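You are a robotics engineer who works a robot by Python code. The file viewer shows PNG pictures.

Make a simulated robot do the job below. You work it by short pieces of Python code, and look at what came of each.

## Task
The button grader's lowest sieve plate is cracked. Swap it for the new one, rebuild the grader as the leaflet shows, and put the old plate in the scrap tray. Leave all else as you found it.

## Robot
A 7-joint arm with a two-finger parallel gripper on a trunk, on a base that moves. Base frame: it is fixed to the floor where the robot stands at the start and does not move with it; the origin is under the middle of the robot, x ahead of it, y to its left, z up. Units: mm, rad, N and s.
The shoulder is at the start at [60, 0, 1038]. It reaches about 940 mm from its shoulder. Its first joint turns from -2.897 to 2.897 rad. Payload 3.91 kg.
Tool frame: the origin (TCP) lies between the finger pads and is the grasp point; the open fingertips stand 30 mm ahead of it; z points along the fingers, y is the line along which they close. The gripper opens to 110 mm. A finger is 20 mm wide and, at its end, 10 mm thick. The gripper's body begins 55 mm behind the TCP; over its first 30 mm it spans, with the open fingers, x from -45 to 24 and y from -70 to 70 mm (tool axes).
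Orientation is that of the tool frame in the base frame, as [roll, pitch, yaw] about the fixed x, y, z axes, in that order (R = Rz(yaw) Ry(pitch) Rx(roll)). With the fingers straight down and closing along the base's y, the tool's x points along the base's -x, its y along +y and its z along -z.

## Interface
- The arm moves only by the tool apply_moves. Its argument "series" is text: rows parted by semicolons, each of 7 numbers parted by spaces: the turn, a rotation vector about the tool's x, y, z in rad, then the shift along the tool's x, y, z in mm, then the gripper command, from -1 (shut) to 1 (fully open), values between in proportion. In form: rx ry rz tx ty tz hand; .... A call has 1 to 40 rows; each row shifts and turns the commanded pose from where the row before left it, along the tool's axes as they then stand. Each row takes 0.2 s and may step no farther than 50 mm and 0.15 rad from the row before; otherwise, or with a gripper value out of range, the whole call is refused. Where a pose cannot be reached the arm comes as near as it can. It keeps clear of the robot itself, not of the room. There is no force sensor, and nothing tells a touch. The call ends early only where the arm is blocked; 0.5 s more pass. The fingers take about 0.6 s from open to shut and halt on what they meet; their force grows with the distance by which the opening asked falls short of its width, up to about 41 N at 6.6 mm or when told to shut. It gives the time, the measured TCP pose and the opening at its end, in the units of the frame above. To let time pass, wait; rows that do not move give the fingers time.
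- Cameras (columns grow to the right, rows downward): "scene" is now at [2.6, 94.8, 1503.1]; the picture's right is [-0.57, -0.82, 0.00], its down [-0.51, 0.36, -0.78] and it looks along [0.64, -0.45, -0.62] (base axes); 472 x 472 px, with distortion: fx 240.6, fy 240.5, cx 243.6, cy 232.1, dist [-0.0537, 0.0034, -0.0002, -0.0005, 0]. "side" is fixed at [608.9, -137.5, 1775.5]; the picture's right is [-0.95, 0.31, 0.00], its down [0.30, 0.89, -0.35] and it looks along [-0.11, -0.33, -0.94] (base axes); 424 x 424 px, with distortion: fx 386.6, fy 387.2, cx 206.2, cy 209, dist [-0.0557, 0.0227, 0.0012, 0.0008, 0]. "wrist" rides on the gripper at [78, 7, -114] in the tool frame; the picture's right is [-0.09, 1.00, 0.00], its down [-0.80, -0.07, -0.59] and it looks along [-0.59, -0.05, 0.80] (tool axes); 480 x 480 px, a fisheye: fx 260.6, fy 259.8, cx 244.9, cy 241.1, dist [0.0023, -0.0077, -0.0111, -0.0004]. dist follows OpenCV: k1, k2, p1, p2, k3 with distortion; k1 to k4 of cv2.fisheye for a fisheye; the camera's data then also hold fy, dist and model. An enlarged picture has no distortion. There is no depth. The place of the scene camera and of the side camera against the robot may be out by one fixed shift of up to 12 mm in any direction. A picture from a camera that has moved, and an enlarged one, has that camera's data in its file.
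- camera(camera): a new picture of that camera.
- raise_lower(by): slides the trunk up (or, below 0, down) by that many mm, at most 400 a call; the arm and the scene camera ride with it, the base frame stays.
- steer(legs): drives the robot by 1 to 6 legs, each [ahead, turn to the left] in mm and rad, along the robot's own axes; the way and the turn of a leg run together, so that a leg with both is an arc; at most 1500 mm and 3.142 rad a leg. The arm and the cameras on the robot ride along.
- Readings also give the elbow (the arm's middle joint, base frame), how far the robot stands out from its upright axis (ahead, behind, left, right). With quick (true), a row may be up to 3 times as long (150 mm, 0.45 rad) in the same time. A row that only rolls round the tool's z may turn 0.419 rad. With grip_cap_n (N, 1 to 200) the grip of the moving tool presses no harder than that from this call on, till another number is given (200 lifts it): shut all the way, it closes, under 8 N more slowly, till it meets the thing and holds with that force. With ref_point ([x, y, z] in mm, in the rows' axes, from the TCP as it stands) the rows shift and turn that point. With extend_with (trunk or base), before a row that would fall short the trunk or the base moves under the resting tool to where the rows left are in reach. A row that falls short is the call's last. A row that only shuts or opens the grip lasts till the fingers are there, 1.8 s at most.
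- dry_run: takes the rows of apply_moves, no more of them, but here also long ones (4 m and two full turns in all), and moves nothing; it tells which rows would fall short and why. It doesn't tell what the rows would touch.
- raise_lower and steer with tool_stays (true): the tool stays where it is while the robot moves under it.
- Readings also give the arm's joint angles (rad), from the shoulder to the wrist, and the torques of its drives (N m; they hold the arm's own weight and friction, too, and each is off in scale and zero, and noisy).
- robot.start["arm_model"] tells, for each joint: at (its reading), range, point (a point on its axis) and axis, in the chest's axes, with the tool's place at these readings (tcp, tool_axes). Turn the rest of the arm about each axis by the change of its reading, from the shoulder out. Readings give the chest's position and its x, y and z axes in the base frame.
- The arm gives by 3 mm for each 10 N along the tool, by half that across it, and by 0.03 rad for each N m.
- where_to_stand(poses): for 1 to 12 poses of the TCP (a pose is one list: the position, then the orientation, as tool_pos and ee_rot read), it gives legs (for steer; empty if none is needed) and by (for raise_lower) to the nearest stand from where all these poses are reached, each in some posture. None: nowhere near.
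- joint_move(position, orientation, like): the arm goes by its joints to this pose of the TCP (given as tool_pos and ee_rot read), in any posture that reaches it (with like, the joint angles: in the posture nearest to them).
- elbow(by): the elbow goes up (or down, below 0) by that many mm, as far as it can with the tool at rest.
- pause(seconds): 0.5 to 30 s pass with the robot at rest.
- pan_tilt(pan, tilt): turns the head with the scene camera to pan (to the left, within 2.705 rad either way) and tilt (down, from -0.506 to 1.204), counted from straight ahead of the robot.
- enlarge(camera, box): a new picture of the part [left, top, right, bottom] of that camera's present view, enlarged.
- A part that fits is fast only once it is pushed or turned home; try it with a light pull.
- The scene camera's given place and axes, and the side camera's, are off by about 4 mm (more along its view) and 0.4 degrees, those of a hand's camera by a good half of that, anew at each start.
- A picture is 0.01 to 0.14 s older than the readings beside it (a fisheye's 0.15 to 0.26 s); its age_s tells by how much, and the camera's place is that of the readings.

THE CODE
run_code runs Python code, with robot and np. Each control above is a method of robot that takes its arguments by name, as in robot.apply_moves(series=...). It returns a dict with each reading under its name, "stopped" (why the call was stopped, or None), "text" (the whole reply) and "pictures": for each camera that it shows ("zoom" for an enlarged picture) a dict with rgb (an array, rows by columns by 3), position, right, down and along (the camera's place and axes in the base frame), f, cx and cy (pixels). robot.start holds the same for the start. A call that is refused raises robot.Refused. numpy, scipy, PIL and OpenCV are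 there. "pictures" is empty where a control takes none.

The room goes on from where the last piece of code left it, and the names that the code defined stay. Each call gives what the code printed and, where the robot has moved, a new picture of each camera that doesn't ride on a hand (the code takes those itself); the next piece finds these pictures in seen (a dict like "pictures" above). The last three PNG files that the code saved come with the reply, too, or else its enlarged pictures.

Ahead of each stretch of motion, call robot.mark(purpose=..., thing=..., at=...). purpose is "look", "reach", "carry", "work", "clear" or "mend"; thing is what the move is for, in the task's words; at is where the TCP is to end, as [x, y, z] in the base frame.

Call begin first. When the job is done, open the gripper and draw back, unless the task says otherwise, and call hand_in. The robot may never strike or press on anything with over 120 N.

Request:
begin()

```text
The code runs in /workdir/runs/start0.
time_s: 0.0
tool_pos: [160.7, -408.2, 1044.7]
ee_rot: [3.141, 0.0, -3.141]
width: 110.2
joint angles: [0.754, 0.22, -0.653, 1.955, 0.155, 1.016, -1.478]
joint torques: [-0.3, -11.6, -0.54, -7.94, 0.01, -0.14, -0.02]
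elbow: [126.2, -92.7, 1400.5]
trunk travel left (down, up): [-483.0, 127.0]
robot x, y, heading: [0.7, 0.7, -0.005]
stands out: [250.0, 250.0, 258.0, 479.0]
chest position: [-0.2, -0.5, 1036.5]
chest axes: [[1.0, 0.0, 0.0], [0.0, 1.0, 0.0001], [0.0, -0.0001, 1.0]]
head pan, tilt: [-0.609, 0.67]
at 0 s; pictures: scene, side
```

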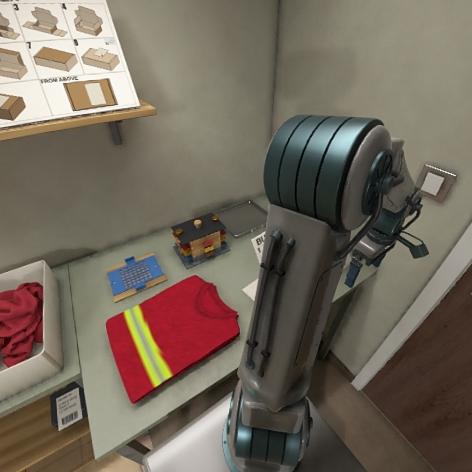

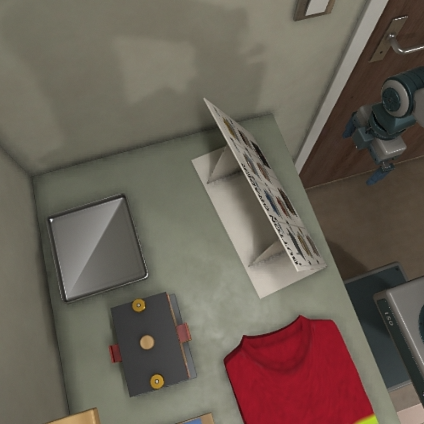

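```python
import json
print({k:v for k,v in robot.start.items() if k not in('pictures',)})
from PIL import Image
def save(p,name):
    Image.fromarray(p['rgb']).save(name)
r=robot.enlarge(camera='scene',box=[160,195,250,285]); save(r['pictures']['zoom'],'a.png'); print(r['text']); print(r['pictures']['zoom']['rgb'].shape)
r=robot.enlarge(camera='side',box=[90,275,220,405]); save(r['pictures']['zoom'],'b.png')
r=robot.enlarge(camera='scene',box=[95,235,175,315]); save(r['pictures']['zoom'],'c.png')
```

```text
{'stopped': None, 'text': 'time_s: 0.0\ntool_pos: [160.7, -408.2, 1044.7]\nee_rot: [3.141, 0.0, -3.141]\nwidth: 110.2\njoint angles: [0.754, 0.22, -0.653, 1.955, 0.155, 1.016, -1.478]\njoint torques: [-0.3, -11.6, -0.54, -7.94, 0.01, -0.14, -0.02]\nelbow: [126.2, -92.7, 1400.5]\ntrunk travel left (down, up): [-483.0, 127.0]\nrobot x, y, heading: [0.7, 0.7, -0.005]\nstands out: [250.0, 250.0, 258.0, 479.0]\nchest position: [-0.2, -0.5, 1036.5]\nchest axes: [[1.0, 0.0, 0.0], [0.0, 1.0, 0.0001], [0.0, -0.0001, 1.0]]\nhead pan, tilt: [-0.609, 0.67]', 'time_s': 0.0, 'tool_pos': [160.7, -408.2, 1044.7], 'ee_rot': [3.141, 0.0, -3.141], 'width': 110.2, 'joint angles': [0.754, 0.22, -0.653, 1.955, 0.155, 1.016, -1.478], 'joint torques': [-0.3, -11.6, -0.54, -7.94, 0.01, -0.14, -0.02], 'elbow': [126.2, -92.7, 1400.5], 'trunk travel left (down, up)': [-483.0, 127.0], 'robot x, y, heading': [0.7, 0.7, -0.005], 'stands out': [250.0, 250.0, 258.0, 479.0], 'chest position': [-0.2, -0.5, 1036.5], 'chest axes': [[1.0, 0.0, 0.0], [0.0, 1.0, 0.0001], [0.0, -0.0001, 1.0]], 'head pan, tilt': [-0.609, 0.67], 'arm_model': {'at': [0.75468, 0.21939, -0.6531, 1.95529, 0.15603, 1.01648, -1.47864], 'range': [[-2.86234, 2.86234], [-1.46608, 2.05949], [-2.56563, 2.56563], [0.03491, 2.56563], [-2.86234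, 2.86234], [-2.00713, 2.00713], [-3.00197, 3.00197]], 'point': [[60.0, 0.0, -159.9], [60.0, 0.1, 0.1], [78.1, -16.9, 111.3], [125.9, -93.4, 364.4], [142.3, -207.3, 337.2], [160.9, -408.8, 211.9], [160.9, -408.8, 141.9]], 'axis': [[0.0, -0.0001, -1.0], [0.6851, 0.7285, 0.0], [0.1586, -0.1491, 0.976], [0.9761, 0.1723, -0.1323], [0.0781, -0.8467, -0.5264], [0.9958, 0.0919, -0.0001], [-0.0001, 0.0001, -1.0]], 'slides': [False, False, False, False, False, False, False], 'tcp': [160.9, -408.8, 6.9], 'tool_axes': [[-1.0, 0.0001, 0.0001], [0.0001, 1.0, 0.0001], [-0.0001, 0.0001, -1.0]]}}
5.20 times; it has an f, cx and cy of its own
(472, 472, 3)
at 0 s; pictures: a.png, b.png, c.png
```

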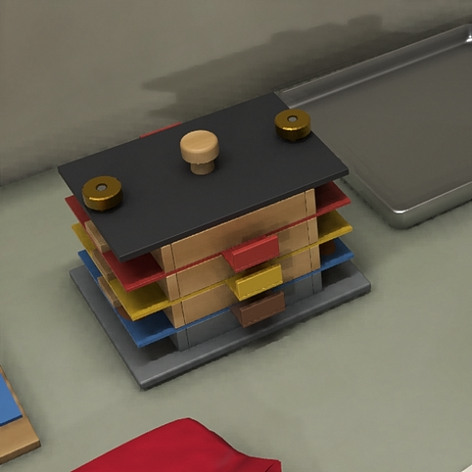

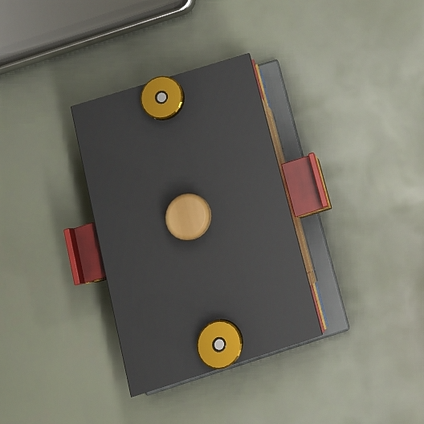

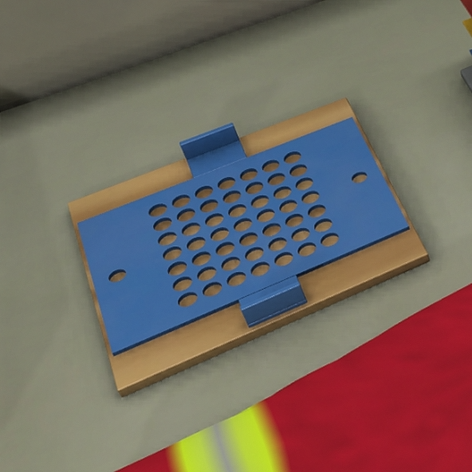

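```python
r=robot.enlarge(camera='scene',box=[230,215,330,315]); save(r['pictures']['zoom'],'a.png')
r=robot.enlarge(camera='side',box=[170,90,350,290]); save(r['pictures']['zoom'],'b.png')
r=robot.camera(camera='wrist'); save(r['pictures']['wrist'],'c.png'); print({k:v for k,v in r['pictures']['wrist'].items() if k!='rgb'})
print({k:v for k,v in robot.start['pictures']['scene'].items() if k!='rgb'})
print({k:v for k,v in robot.start['pictures']['side'].items() if k!='rgb'})
```

```text
{'position': array([  83.6, -402.8, 1158.1]), 'right': array([0.0873, 0.9962, 0.    ]), 'down': array([ 0.8002, -0.0702,  0.5956]), 'along': array([ 0.5933, -0.052 , -0.8033]), 'f': 260.6, 'cx': 244.9, 'cy': 241.1, 'fy': 259.8, 'dist': array([ 0.0023, -0.0077, -0.0111, -0.0004]), 'model': 'fisheye', 'age_s': 0.172}
{'position': array([   2.6,   94.8, 1503.1]), 'right': array([-0.572 , -0.8203,  0.    ]), 'down': array([-0.5094,  0.3553, -0.7838]), 'along': array([ 0.6429, -0.4483, -0.6211]), 'f': 240.6, 'cx': 243.6, 'cy': 232.1, 'fy': 240.5, 'dist': array([-0.0537,  0.0034, -0.0002, -0.0005,  0.    ]), 'model': 'radial', 'age_s': 0.038}
{'position': array([ 608.9, -137.5, 1775.5]), 'right': array([-0.9491,  0.3149,  0.    ]), 'down': array([ 0.2951,  0.8896, -0.3485]), 'along': array([-0.1097, -0.3308, -0.9373]), 'f': 386.6, 'cx': 206.2, 'cy': 209.0, 'fy': 387.2, 'dist': array([-0.0557,  0.0227,  0.0012,  0.0008,  0.    ]), 'model': 'radial', 'age_s': 0.024}
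at 0 s; pictures: a.png, b.png, c.png
```

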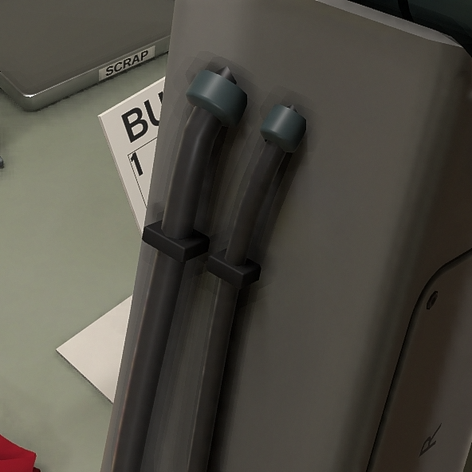

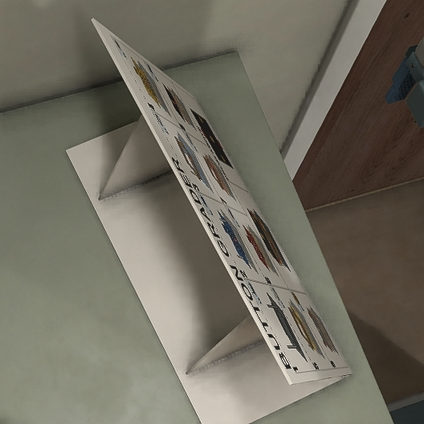

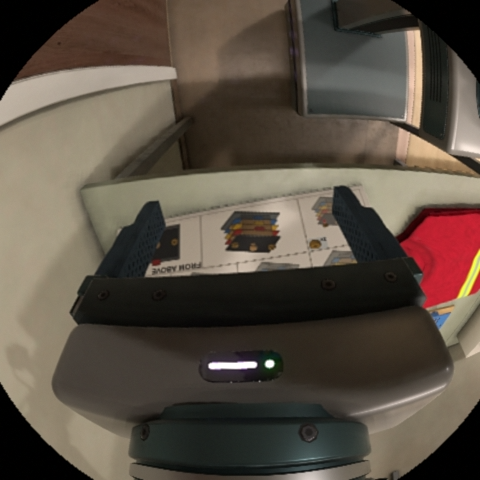

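```python
import cv2
from scipy.spatial.transform import Rotation as Rot
np.set_printoptions(precision=2,suppress=True,linewidth=150)
def ray(p,u,v):
    x=(u-p['cx'])/p['f']; y=(v-p['cy'])/p.get('fy',p['f'])
    if 'dist' in p and p.get('model')=='fisheye':
        K=np.array([[p['f'],0,p['cx']],[0,p['fy'],p['cy']],[0,0,1]])
        td=np.hypot(x,y); k=p['dist']; t=td
        for i in range(30):
            t=td/(1+k[0]*t**2+k[1]*t**4+k[2]*t**6+k[3]*t**8)
        s=np.sin(t)/max(td,1e-9); d=np.array([x*s,y*s,np.cos(t)])
    elif 'dist' in p and p.get('dist') is not None:
        K=np.array([[p['f'],0,p['cx']],[0,p['fy'],p['cy']],[0,0,1]])
        q=cv2.undistortPoints(np.array([[[u,v]]],float),K,np.array(p['dist'],float))[0,0]
        d=np.array([q[0],q[1],1])
    else: d=np.array([x,y,1])
    d=d[0]*np.array(p['right'])+d[1]*np.array(p['down'])+d[2]*np.array(p['along'])
    return np.array(p['position'],float),d/np.linalg.norm(d)
def proj(p,X):
    d=np.array(X,float)-p['position']; c=np.array([d@p['right'],d@p['down'],d@p['along']])
    if p.get('model')=='fisheye':
        r=np.hypot(c[0],c[1]); t=np.arctan2(r,c[2]); k=p['dist']; td=t*(1+k[0]*t**2+k[1]*t**4+k[2]*t**6+k[3]*t**8)
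        x,y=c[0]/r*td,c[1]/r*td
    else:
        x,y=c[0]/c[2],c[1]/c[2]
        if p.get('dist') is not None:
            k=p['dist']; r2=x*x+y*y; g=1+k[0]*r2+k[1]*r2*r2+k[4]*r2**3
            x,y=x*g+2*k[2]*x*y+k[3]*(r2+2*x*x), y*g+k[2]*(r2+2*y*y)+2*k[3]*x*y
    return np.array([p['cx']+p['f']*x,p['cy']+p.get('fy',p['f'])*y])
def onz(p,u,v,z):
    o,d=ray(p,u,v); return o+d*(z-o[2])/d[2]
def tri(*obs):
    A=np.zeros((3,3));b=np.zeros(3);rs=[]
    for p,u,v in obs:
        o,d=ray(p,u,v); M=np.eye(3)-np.outer(d,d); A+=M;b+=M@o; rs.append((o,M))
    X=np.linalg.solve(A,b); return X,[round(float(np.linalg.norm(M@(X-o))),2) for o,M in rs]
def zoom(cam,box,name=None):
    p=robot.enlarge(camera=cam,box=[int(b) for b in box])['pictures']['zoom']
    if name: save(p,name)
    return p
def save2(p,name,s=2):
    im=Image.fromarray(p['rgb']); im.resize((im.width*s,im.height*s),Image.LANCZOS).save(name)
sc0=zoom('scene',[160,195,250,285]); sd0=zoom('side',[90,275,220,405])
print({k:v for k,v in sc0.items() if k!='rgb'})
for n,a,b in [('knob',(199.5,142),(188,216)),('nutA',(102,188),(219,344)),('nutB',(293,119.5),(161.5,98)),('lid1',(59,165),(131,396)),('lid2',(121,254),(325,331)),('lid3',(348,170),(251,54)),('lid4',(275,93),(71,105)),('base',(371,286),(275,60)),('base2',(141,385),(349,328))]:
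    print(n,*tri((sc0,*a),(sd0,*b)))
w=zoom('wrist',[140,170,360,390],'a.png')
```

```text
{'position': array([   2.6,   94.8, 1503.1]), 'right': array([-0.57, -0.82,  0.  ]), 'down': array([-0.51,  0.36, -0.78]), 'along': array([ 0.64, -0.45, -0.62]), 'f': 1250.5, 'cx': 438.3, 'cy': 194.3, 'age_s': 0.038}
knob [ 716.82 -190.73  959.23] [2.31, 2.31]
nutA [ 719.76 -113.7   948.58] [2.5, 2.5]
nutB [ 715.14 -267.65  949.7 ] [1.82, 1.82]
lid1 [ 780.4  -102.58  936.42] [2.2, 2.2]
lid2 [656.68 -99.39 938.13] [2.92, 2.92]
lid3 [ 652.65 -278.59  935.2 ] [2.25, 2.25]
lid4 [ 775.26 -284.23  934.94] [2.12, 2.12]
base [ 642.44 -288.03  820.1 ] [2.31, 2.31]
base2 [646.43 -91.01 821.91] [2.9, 2.9]
at 0 s; pictures: a.png
```

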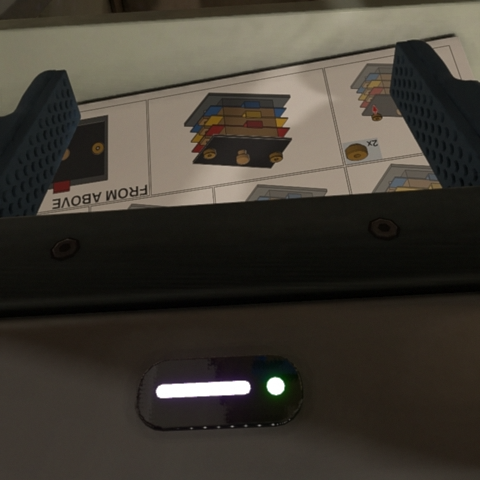

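```python
S=robot.start['pictures']
sdl=zoom('side',[170,90,350,290]); scl=zoom('scene',[230,215,330,315])
print(sdl['rgb'].shape)
print('top corner',tri((sdl,289,384),(scl,98,115)))
for n,uv in [('foot1',(66,150)),('foot2',(199,424)),('bot near',(351,375))]:
    print(n,onz(sdl,*uv,812))
print(onz(scl,56,349,812))
a=zoom('side',[195,90,265,160],'a.png');b=zoom('side',[230,140,300,210],'b.png');c=zoom('side',[260,200,330,275],'c.png')
```

```text
(424, 424, 3)
top corner (array([ 407.92, -215.22, 1073.36]), [2.2, 2.2])
foot1 [ 489.85 -628.95  812.  ]
foot2 [ 450.44 -236.51  812.  ]
bot near [ 256.81 -233.49  812.  ]
[ 450.58 -210.31  812.  ]
at 0 s; pictures: a.png, b.png, c.png
```

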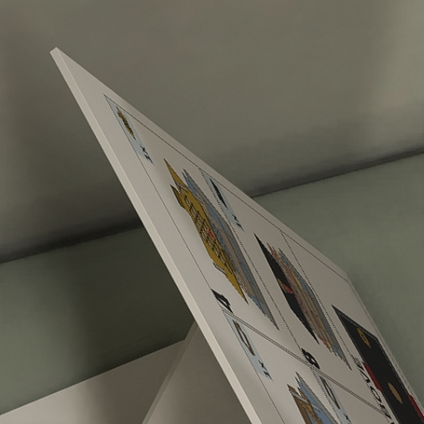

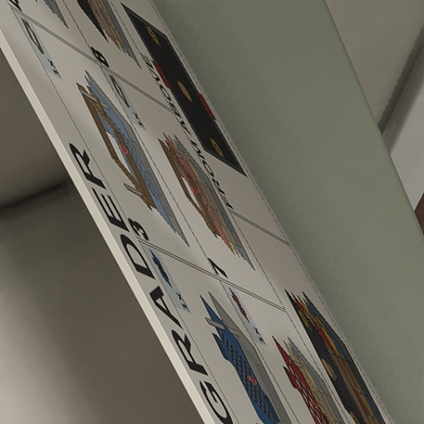

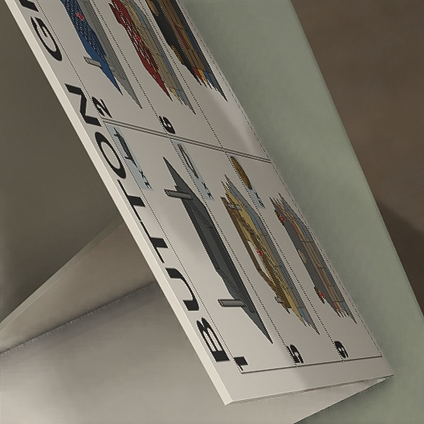

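```python
def projN(p,X):
    d=X-p['position']; cx=d@p['right'];cy=d@p['down'];cz=d@p['along']
    if p.get('model')=='fisheye':
        r=np.hypot(cx,cy); t=np.arctan2(r,cz); k=p['dist']; td=t*(1+k[0]*t**2+k[1]*t**4+k[2]*t**6+k[3]*t**8)
        x,y=cx/r*td,cy/r*td
    else:
        x,y=cx/cz,cy/cz
        if p.get('dist') is not None:
            k=p['dist']; r2=x*x+y*y; g=1+k[0]*r2+k[1]*r2*r2
            x,y=x*g+2*k[2]*x*y+k[3]*(r2+2*x*x), y*g+k[2]*(r2+2*y*y)+2*k[3]*x*y
    return (p['cx']+p['f']*x).astype(np.float32),(p['cy']+p.get('fy',p['f'])*y).astype(np.float32)
def rect(ps,O,U,V,W,H,s):
    uu,vv=np.meshgrid(np.arange(int(W*s))/s,np.arange(int(H*s))/s)
    X=np.array(O)+uu[...,None]*np.array(U)+vv[...,None]*np.array(V)
    out=np.zeros(X.shape,np.uint8)
    for p in ps:
        mx,my=projN(p,X); h,w=p['rgb'].shape[:2]
        m=(mx>=1)&(my>=1)&(mx<w-1)&(my<h-1)
        im=cv2.remap(p['rgb'],mx,my,cv2.INTER_CUBIC); out[m]=im[m]
    return out
TL=onz(c,225,404,1073); BL=onz(c,392,376,814); TR=onz(a,57,47,1073); print(TL,BL,TR)
U=(TR-TL)/np.linalg.norm(TR-TL); V=(BL-TL)/np.linalg.norm(BL-TL); print(U@V,np.linalg.norm(TR-TL),np.linalg.norm(BL-TL))
ps=[zoom('side',[x,y,x+70,y+70]) for x,y in [(195,90),(215,130),(230,160),(250,190),(262,210)]]
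Image.fromarray(rect(ps,TL,U,V,420,320,3)).save('a.png')
```

```text
[ 406.4  -216.63 1073.  ] [ 256.03 -233.94  814.  ] [ 448.92 -632.74 1073.  ]
0.0064371686837221605 418.2804824361251 299.987701190592
at 0 s; pictures: a.png
```

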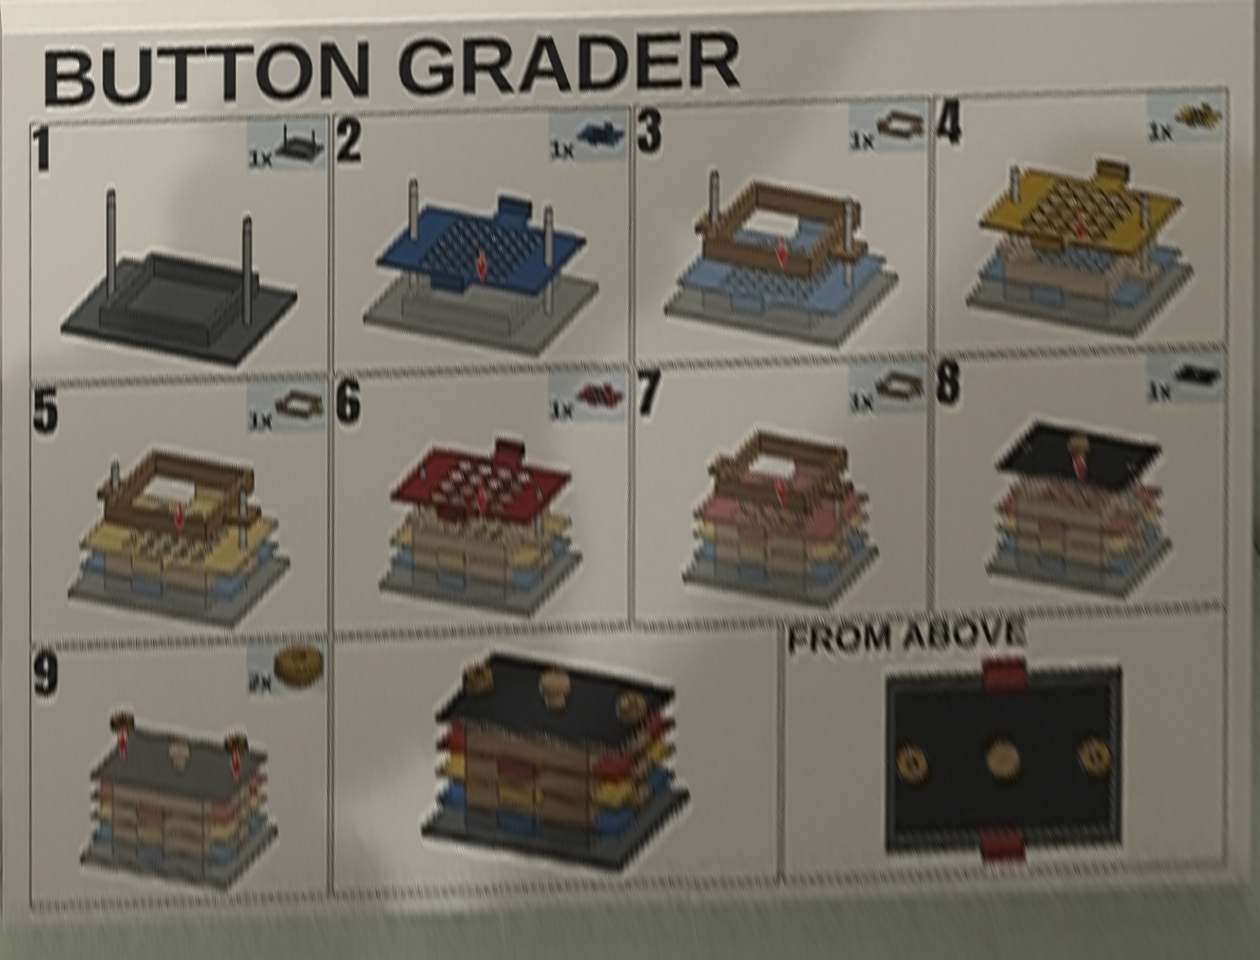

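```python
def grid(img,O,U,V,s,step=50,lab=True):
    im=img.copy(); h,w=im.shape[:2]
    return im
def topmap(ps,x0,x1,y0,y1,z,s,step=50):
    # image up = +x, left=+y
    im=rect(ps,[x1,y1,z],[0,-1,0],[-1,0,0],y1-y0,x1-x0,s).copy()
    for x in range(int(np.ceil(x0/step))*step,int(x1),step):
        v=int((x1-x)*s); cv2.line(im,(0,v),(12,v),(255,255,0),1); cv2.putText(im,str(x),(14,v+4),0,0.4,(255,255,0),1)
        for y in range(int(np.ceil(y0/step))*step,int(y1),step):
            u=int((y1-y)*s); cv2.drawMarker(im,(u,v),(0,255,255),0,5,1)
    for y in range(int(np.ceil(y0/step))*step,int(y1),step):
        u=int((y1-y)*s); cv2.line(im,(u,0),(u,12),(255,255,0),1); cv2.putText(im,str(y),(u-14,24),0,0.4,(255,255,0),1)
    return im
ps=[zoom('side',[x,y,x+142,y+142]) for x in (0,141,282) for y in (100,200,282)]
Image.fromarray(topmap(ps,200,950,-800,50,813,1.3)).save('a.png')
ps2=[zoom('scene',[x,y,x+120,y+120]) for x in (0,100,200) for y in (170,260,350)]
Image.fromarray(topmap(ps2,200,950,-600,500,813,1.1)).save('b.png')
p=zoom('scene',[163,205,241,283]);save2(p,'c.png')
```

```text
at 0 s; pictures: a.png, b.png, c.png
```

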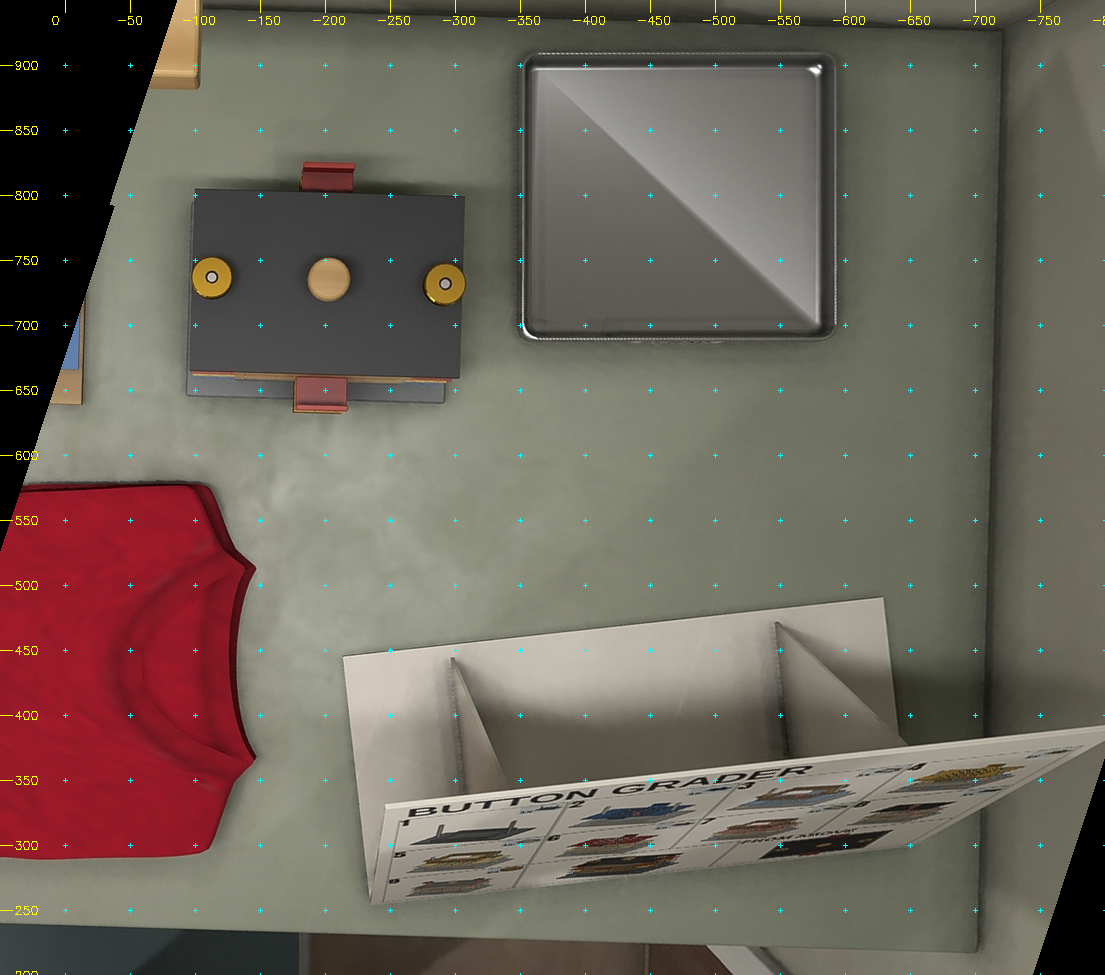

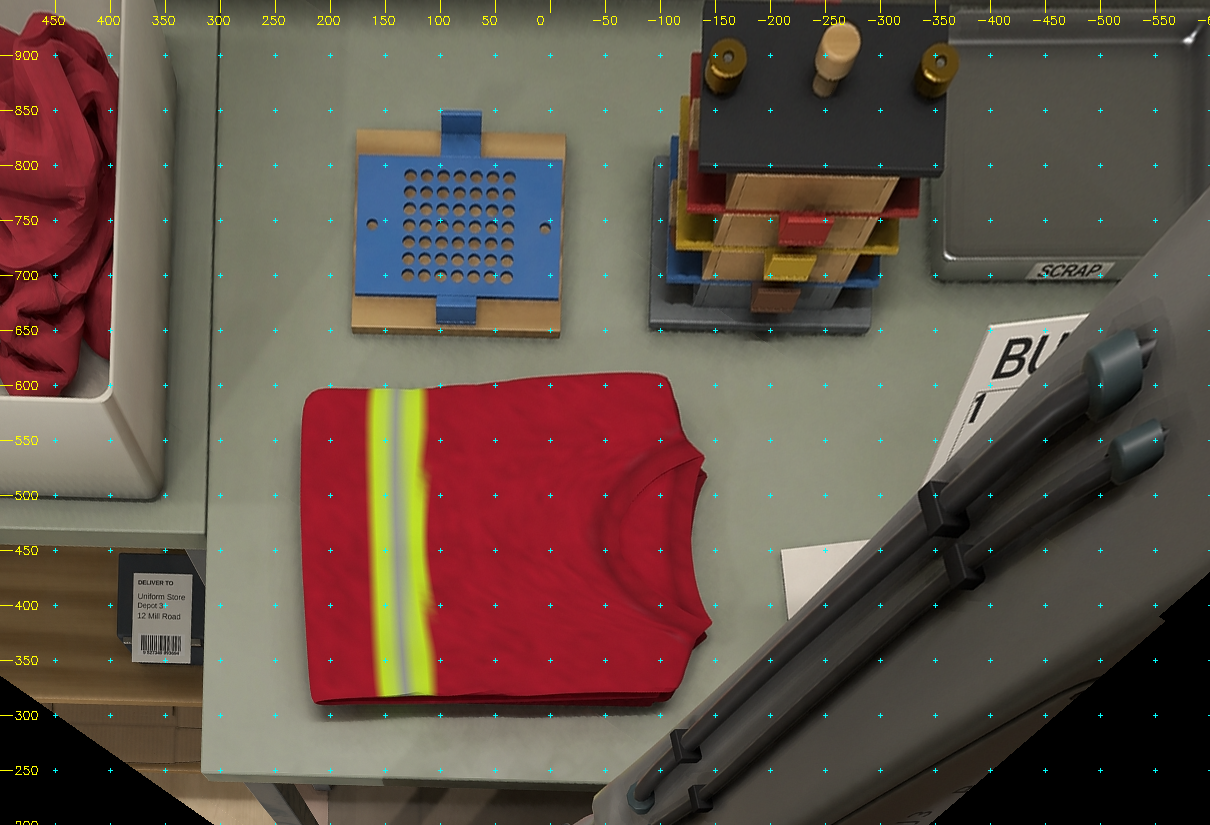

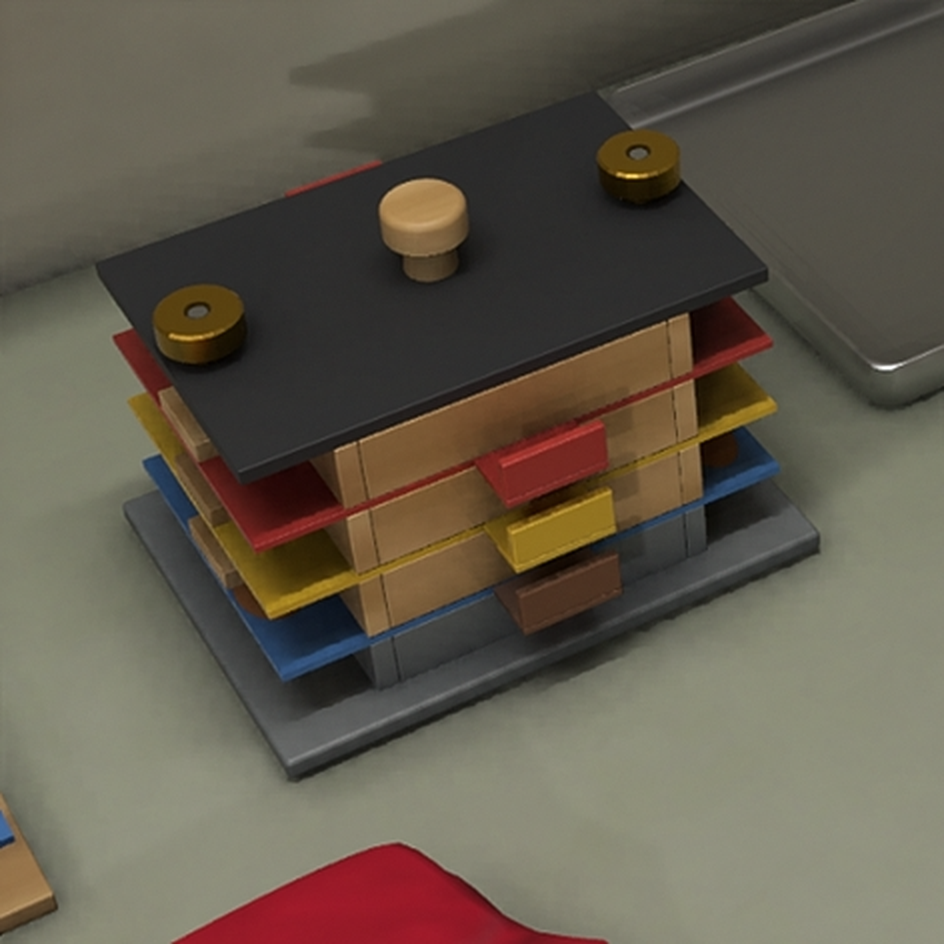

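```python
def mosaic(cam,box,name=None,s=6):
    # stitch 6x zooms into one pinhole picture
    P=robot.camera(camera=cam)['pictures'][cam]
    n=P['rgb'].shape[0]; t=int(np.ceil(n/6))
    x0,y0,x1,y1=box
    def und(u,v):
        o,d=ray(P,u,v); return np.array([d@P['right'],d@P['down']])/(d@P['along'])
    cs=np.array([und(x0,y0),und(x1,y0),und(x0,y1),und(x1,y1)])
    lo=cs.min(0);hi=cs.max(0); f=P['f']*s
    W,H=((hi-lo)*f).astype(int)
    Q=dict(position=P['position'],right=P['right'],down=P['down'],along=P['along'],f=f,cx=-lo[0]*f,cy=-lo[1]*f)
    uu,vv=np.meshgrid(np.arange(W),np.arange(H))
    X=P['position']+1000*(((uu-Q['cx'])/f)[...,None]*P['right']+((vv-Q['cy'])/f)[...,None]*P['down']+P['along'])
    out=np.zeros((H,W,3),np.uint8)
    nx=max(1,int(np.ceil((x1-x0)/(t-10)))); ny=max(1,int(np.ceil((y1-y0)/(t-10))))
    for x in np.linspace(x0-3,x1-t+3,nx):
        for y in np.linspace(y0-3,y1-t+3,ny):
            xx=int(np.clip(x,0,n-t));yy=int(np.clip(y,0,n-t))
            p=zoom(cam,[xx,yy,xx+t,yy+t])
            mx,my=projN(p,X); m=(mx>=1)&(my>=1)&(mx<n-2)&(my<n-2)
            im=cv2.remap(p['rgb'],mx,my,cv2.INTER_CUBIC); out[m]=im[m]
    Q['rgb']=out
    if name: save(Q,name)
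    return Q
sdA=mosaic('side',[100,282,205,402],'a.png',s=8)
scA=mosaic('scene',[165,208,236,274],'b.png',s=14)
s1=zoom('side',[40,354,110,424]); s2=zoom('scene',[100,70,180,150])
Image.fromarray(np.hstack([s1['rgb'],s2['rgb'][:424]])).save('c.png')
```

```text
at 0 s; pictures: a.png, b.png, c.png
```

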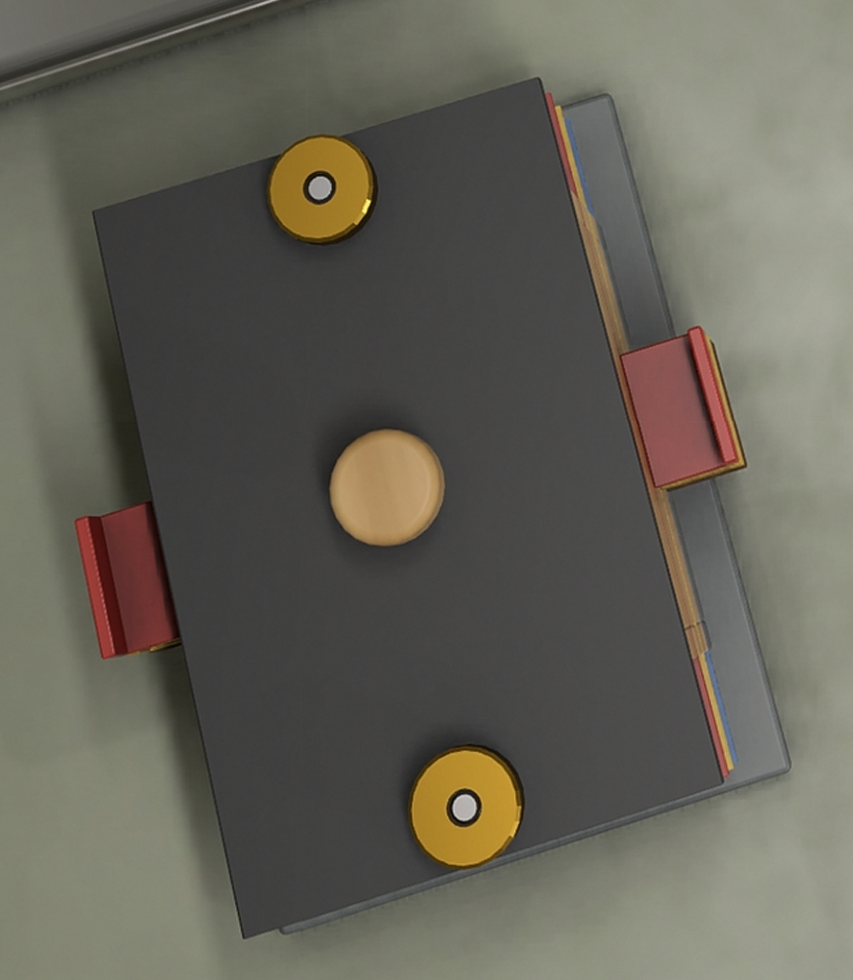

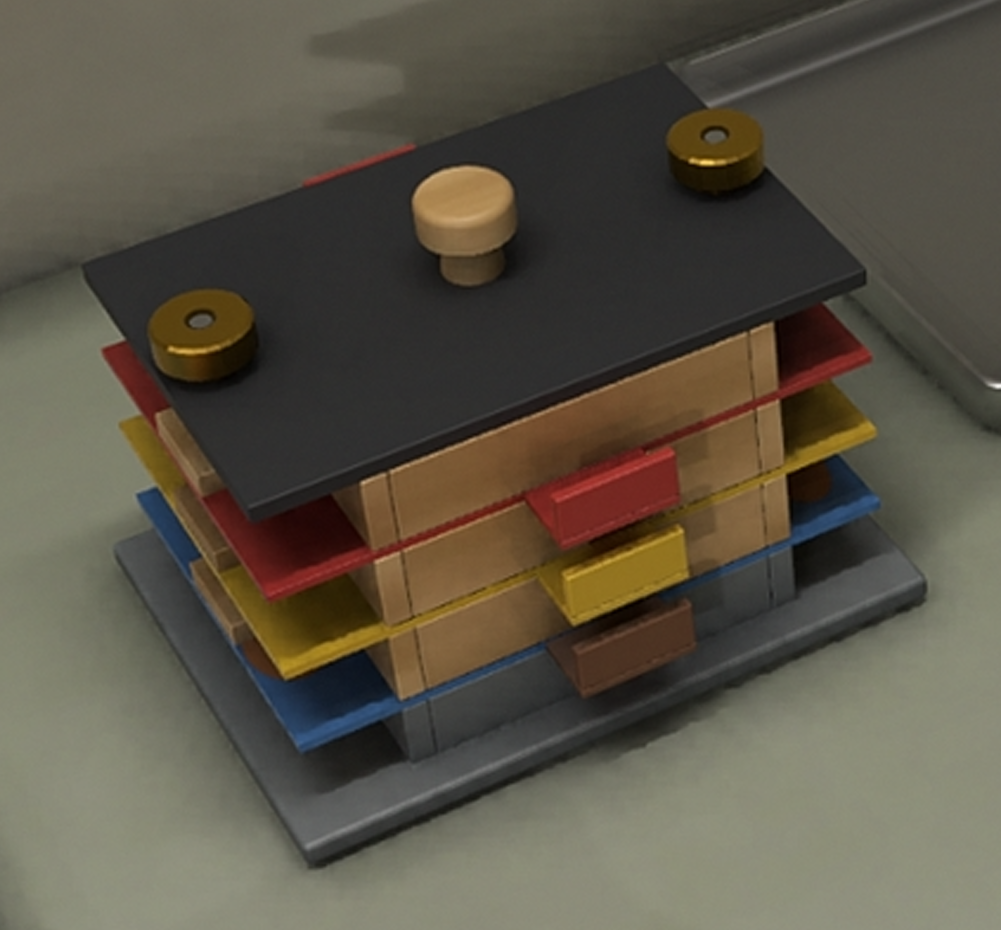

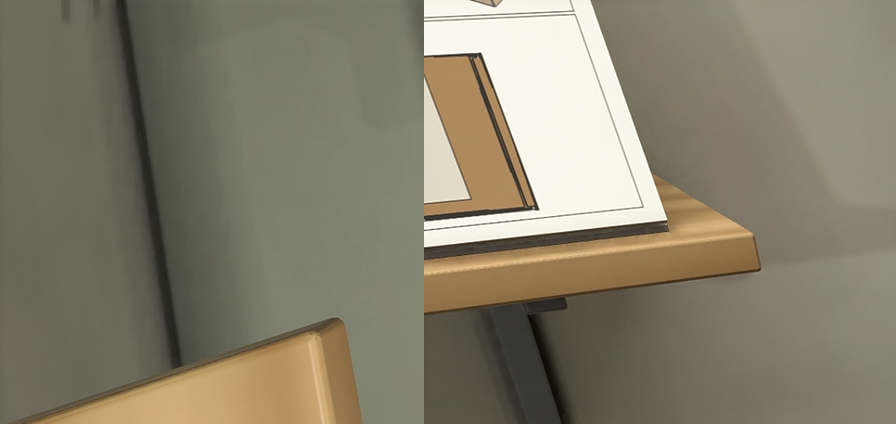

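```python
print('shelf top corner',tri((s1,320,333),(s2,754-424,233)))
F={'postA':((201,320),(464,807)),'postB':((714,135),(320,187.5)),'lid1':((84,263),(243,938)),'lid2':((249,507),(724,781)),'lid3':((865,271),(540,78)),'lid4':((663,64),(93,211)),
'redlipL':((553,493),(735,460)),'redlipR':((676,448),(701,327)),'baseL':((312,852),(790,769)),'baseR':((927,582),(610,94)),'redL':((269,593),(729,774)),'redR':((871,354),(551,94)),
'yelL':((286,672),(734,769)),'yelR':((877,429),(562,106)),'backlipL':((303,183),(103,658)),'backlipR':((413,146),(76,520))}
for n,(a_,b_) in F.items(): print(n,*tri((scA,*a_),(sdA,*b_)))
def onx(p,u,v,P0,n):
    o,d=ray(p,u,v); return o+d*((np.array(P0)-o)@n)/(d@n)
l2=tri((scA,249,507),(sdA,724,781))[0]; l3=tri((scA,865,271),(sdA,540,78))[0]
e=(l2-l3); e[2]=0; e/=np.linalg.norm(e); n=np.array([e[1],-e[0],0]); print(e,np.arctan2(-e[0],e[1]))
for nme,uv in [('lid top',(249,507)),('lid bot',(252,520)),('red top',(269,593)),('red bot',(271,600)),('yel top',(286,672)),('blue top',(302,744)),('blue bot',(303,750)),('wall bot',(415,761)),('sp3 topL',(362,481)),('sp3 topL in',(386,473)),('sp3 botL',(374,549)),('sp1 botL',(403,699)),('sp3 botR',(779,391))]:
    print(nme,onx(scA,*uv,l2,n))
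am=robot.start['arm_model']
def fk(q,chest):
    pts=[np.array(p,float) for p in am['point']]; ax=[np.array(a,float) for a in am['axis']]
    R=np.eye(3);t=np.zeros(3);out=[]
    for i in range(7):
        out.append(R@pts[i]+t+chest)
        Ri=Rot.from_rotvec(ax[i]/np.linalg.norm(ax[i])*(q[i]-am['at'][i])).as_matrix()
        t=t+R@(pts[i]-Ri@pts[i]); R=R@Ri
    return np.array(out),R@np.array(am['tcp'])+t+chest,R@np.array(am['tool_axes']).T
print(fk(np.zeros(7),np.zeros(3)))
```

```text
shelf top corner (array([ 728.72, -119.64, 1368.45]), [1.99, 1.99])
postA [ 719.72 -113.53  949.45] [2.55, 2.55]
postB [ 715.06 -267.51  950.91] [2.43, 2.43]
lid1 [ 780.9  -102.09  935.41] [2.4, 2.4]
lid2 [658.63 -98.28 934.89] [2.74, 2.74]
lid3 [ 653.63 -279.32  935.27] [2.33, 2.33]
lid4 [ 775.37 -282.91  936.31] [2.38, 2.38]
redlipL [ 633.61 -170.42  921.72] [2.59, 2.59]
redlipR [ 631.96 -205.7   921.2 ] [2.09, 2.09]
baseL [646.26 -91.24 822.04] [1.91, 1.91]
baseR [ 640.64 -287.13  823.66] [2.35, 2.35]
redL [658.55 -98.44 905.  ] [2.44, 2.44]
redR [ 653.43 -279.41  905.68] [2.12, 2.12]
yelL [658.43 -98.24 876.62] [2.17, 2.17]
yelR [ 652.79 -279.68  878.22] [2.16, 2.16]
backlipL [ 802.11 -175.5   920.33] [2.7, 2.7]
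backlipR [ 800.96 -210.43  920.35] [2.55, 2.55]
[0.03 1.   0.  ] -0.027603174569167815
lid top [658.71 -95.46 935.76]
lid bot [658.71 -95.53 931.31]
red top [658.7  -95.95 905.74]
red bot [658.69 -96.08 903.19]
yel top [658.69 -96.05 877.17]
blue top [658.69 -96.29 850.02]
blue bot [658.69 -96.22 847.77]
wall bot [ 657.86 -126.2   826.76]
sp3 topL [ 657.88 -125.6   930.22]
sp3 topL in [ 657.69 -132.27  929.82]
sp3 botL [ 657.88 -125.51  906.54]
sp1 botL [ 657.87 -125.99  851.  ]
sp3 botR [ 654.51 -247.39  905.74]
(array([[  60.  ,    0.  , -159.9 ],
       [  59.94,    0.08,    0.1 ],
       [  59.99,    0.1 ,  114.04],
       [  97.85,    0.11,  380.05],
       [  60.04,    0.1 ,  492.09],
       [  60.1 ,    0.12,  730.1 ],
       [  60.11,    0.13,  800.1 ]]), array([ 60.13,   0.13, 935.1 ]), array([[ 1., -0.,  0.],
       [ 0.,  1.,  0.],
       [-0., -0.,  1.]]))
at 0 s; pictures: none, as the robot has not moved
```

```python
a=zoom('side',[270,230,424,424],'a.png')
b=zoom('wrist',[250,0,480,230],'b.png')
c=zoom('scene',[60,330,330,472],'c.png')
print(a['rgb'].shape,c['rgb'].shape)
down=[np.pi,0,np.pi]
print(robot.where_to_stand(poses=[[715,-470,850]+down,[650,85,850]+down,[720,-113,1000]+down,[600,-450,850]+down]))
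```

```text
(424, 424, 3) (472, 472, 3)
{'stopped': None, 'text': 'legs: [[0.0, -0.588], [270.4, 0.0], [0.0, 0.588]]\nby: -200.0', 'legs': [[0.0, -0.588], [270.4, 0.0], [0.0, 0.588]], 'by': -200.0, 'pictures': {}}
at 0 s; pictures: scene, side, a.png, b.png, c.png
```

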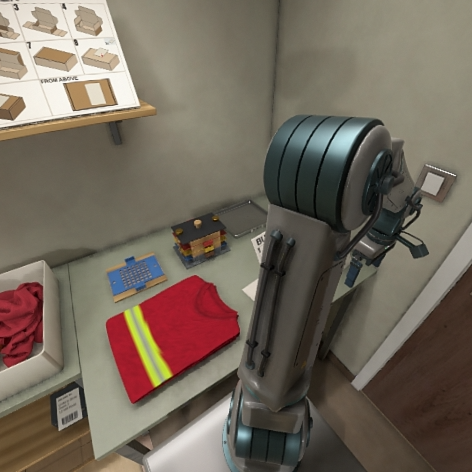

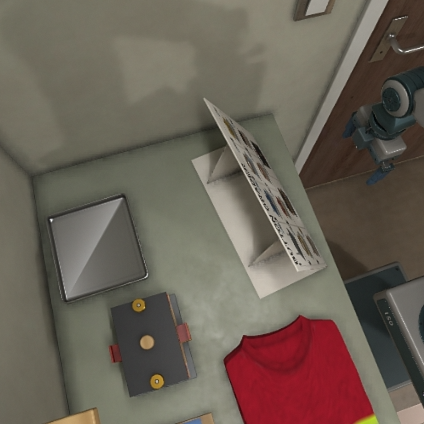

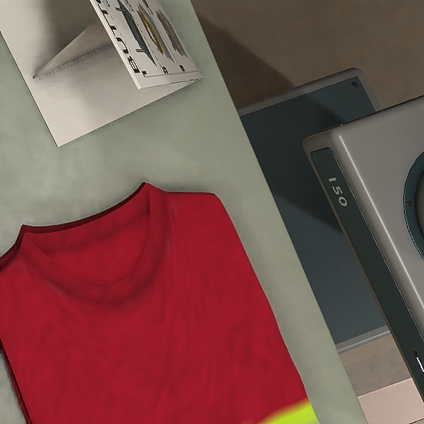

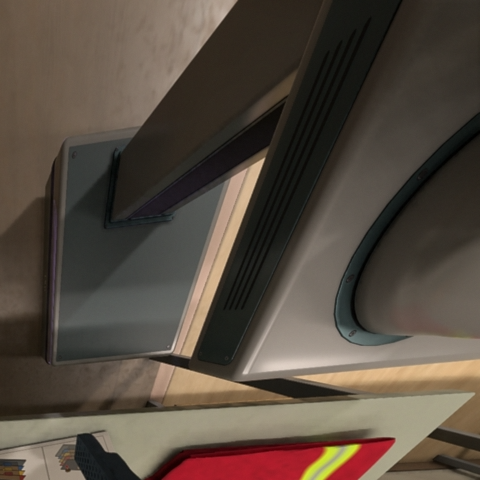

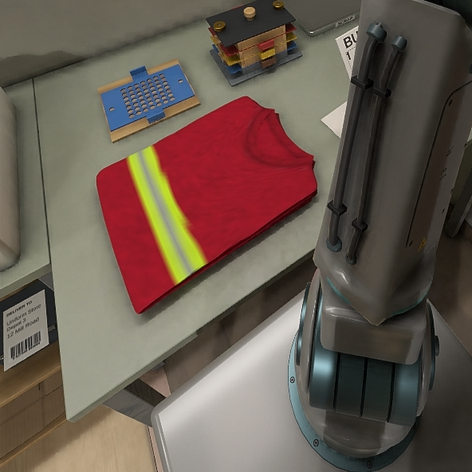

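```python
print('chest top front right',tri((a,334,130),(b,243,378)))
print('chest bottom front right',tri((a,305,143),(b,190,367)))
print('chest front left',onz(c,150,415,876))
print('base right front/right back', tri((a,362,68),(b,64,140)))
print('column front bottom', onz(b,112,222,200),onz(b,170,214,200))
print('table front edge',onz(a,240,120,813),onz(a,366,424,813),onz(c,70,421,813))
for uv in [(50,362),(175,355),(64,140)]: print(onz(b,*uv,200),onz(b,*uv,250),onz(b,*uv,150))
```

```text
chest top front right (array([ 165.76, -129.45,  879.43]), [2.87, 2.87])
chest bottom front right (array([ 166.17, -127.71,  795.06]), [0.0, 0.0])
chest front left [175.26 218.02 876.  ]
base right front/right back (array([-231.01, -214.47,  269.45]), [3.66, 3.66])
column front bottom [-102.74  -54.04  200.  ] [-103.89  104.33  200.  ]
table front edge [ 233.71 -175.24  813.  ] [245.45 147.82 813.  ] [244.66 314.41 813.  ]
[ 237.83 -209.41  200.  ] [ 229.78 -219.5   250.  ] [ 245.88 -199.32  150.  ]
[255.03 250.87 200.  ] [246.08 216.76 250.  ] [263.98 284.98 150.  ]
[-252.23 -202.37  200.  ] [-234.7  -212.83  250.  ] [-269.75 -191.91  150.  ]
at 0 s; pictures: none, as the robot has not moved
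```

```python
a=zoom('scene',[90,400,170,472]);save2(a,'a.png')
b=zoom('wrist',[290,130,470,200]);save2(b,'b.png')
c=zoom('scene',[290,250,410,400]);save2(c,'c.png')
print(a['rgb'].shape,b['rgb'].shape,c['rgb'].shape)
```

```text
(472, 472, 3) (480, 480, 3) (472, 472, 3)
at 0 s; pictures: a.png, b.png, c.png
```

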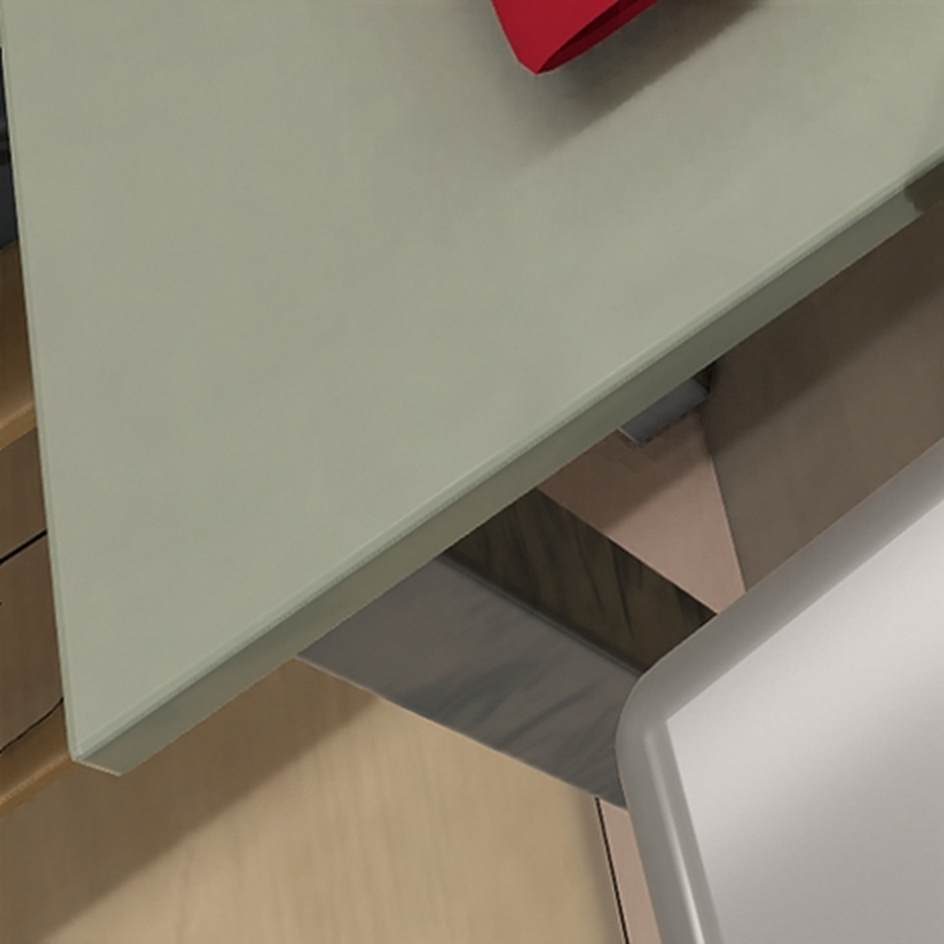

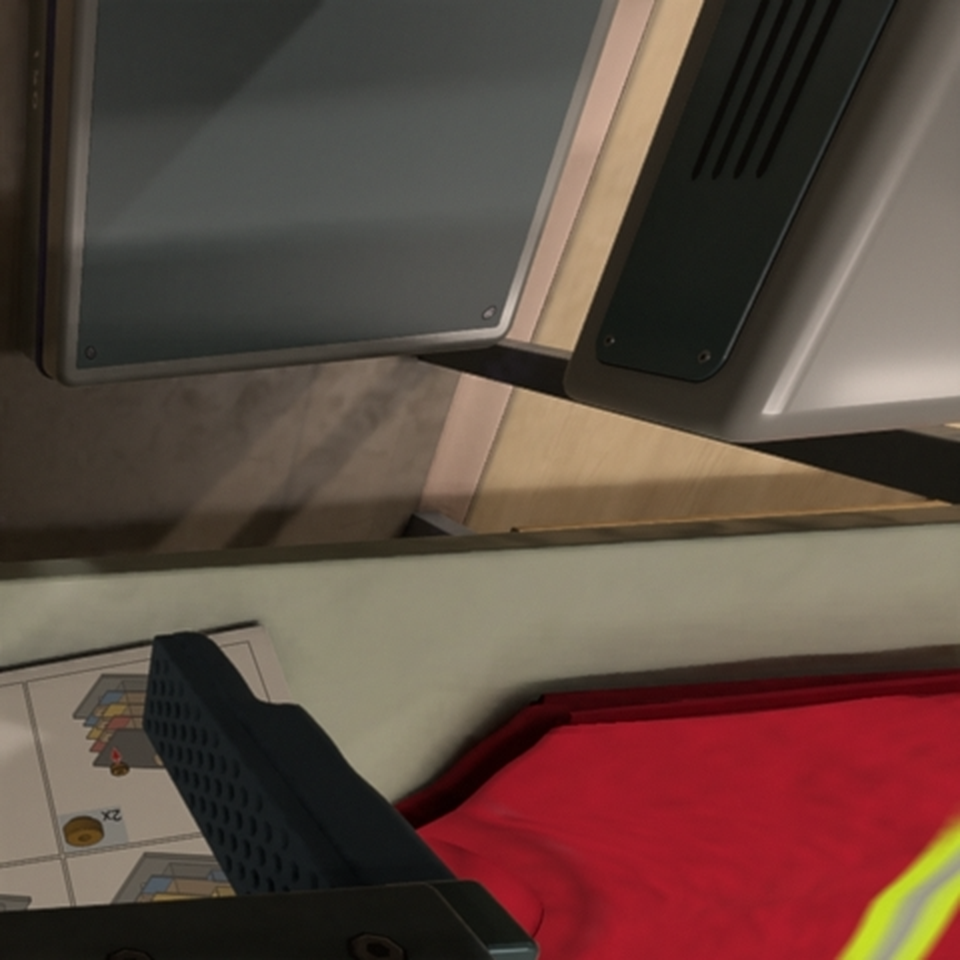

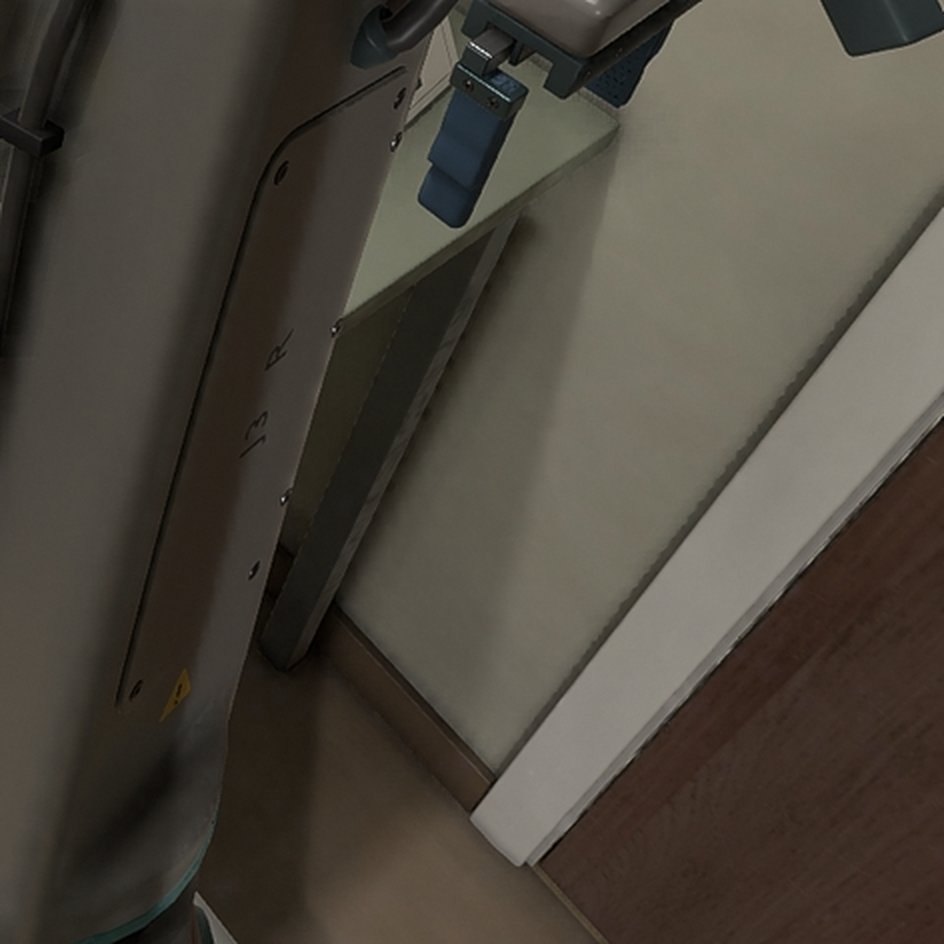

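```python
def az(p,u,v):
    o,d=ray(p,u,v); return o[:2],d[:2]/np.linalg.norm(d[:2])
def isect(A,B):
    t=np.linalg.solve(np.array([A[1],-B[1]]).T,B[0]-A[0]); return A[0]+t[0]*A[1]
fo=az(a,297/2,657/2); fi=az(a,440/2,553/2); bi=az(a,540/2,488/2)
print(fo,fi,bi)
wf=az(b,570/2,352/2); wb=az(b,565/2,397/2); wb2=az(b,900/2,492/2)
print('front outer',isect(fo,wf),'back inner',isect(bi,wb),isect(bi,wb2))
print('rear leg foot',onz(a,640/2,447/2,0),onz(a,708/2,400/2,0),onz(b,405/2,530/2,0),onz(b,415/2,512/2,0))
print('front right leg',onz(c,288/2,672/2,0),onz(c,258/2,645/2,0))
for z in (250,280,300): print(z,onz(b,62/2,380/2,z),onz(b,508/2,340/2,z))
print('table thickness',onz(a,75/2,760/2,813))
```

```text
(array([ 2.6, 94.8]), array([0.79, 0.62])) (array([ 2.6, 94.8]), array([0.83, 0.55])) (array([ 2.6, 94.8]), array([0.86, 0.51]))
front outer [263.69 298.45] back inner [291.   264.24] [293.86 265.92]
rear leg foot [501.16 353.5    0.  ] [499.9 323.1   0. ] [509.17 323.71   0.  ] [485.4  329.84   0.  ]
front right leg [ 250.03 -659.78    0.  ] [ 285.18 -655.3     0.  ]
250 [ 238.77 -211.28  250.  ] [241.49 209.69 250.  ]
280 [ 233.65 -217.6   280.  ] [236.28 189.45 280.  ]
300 [ 230.23 -221.82  300.  ] [232.8  175.96 300.  ]
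table thickness [247.5  317.02 813.  ]
at 0 s; pictures: none, as the robot has not moved
```

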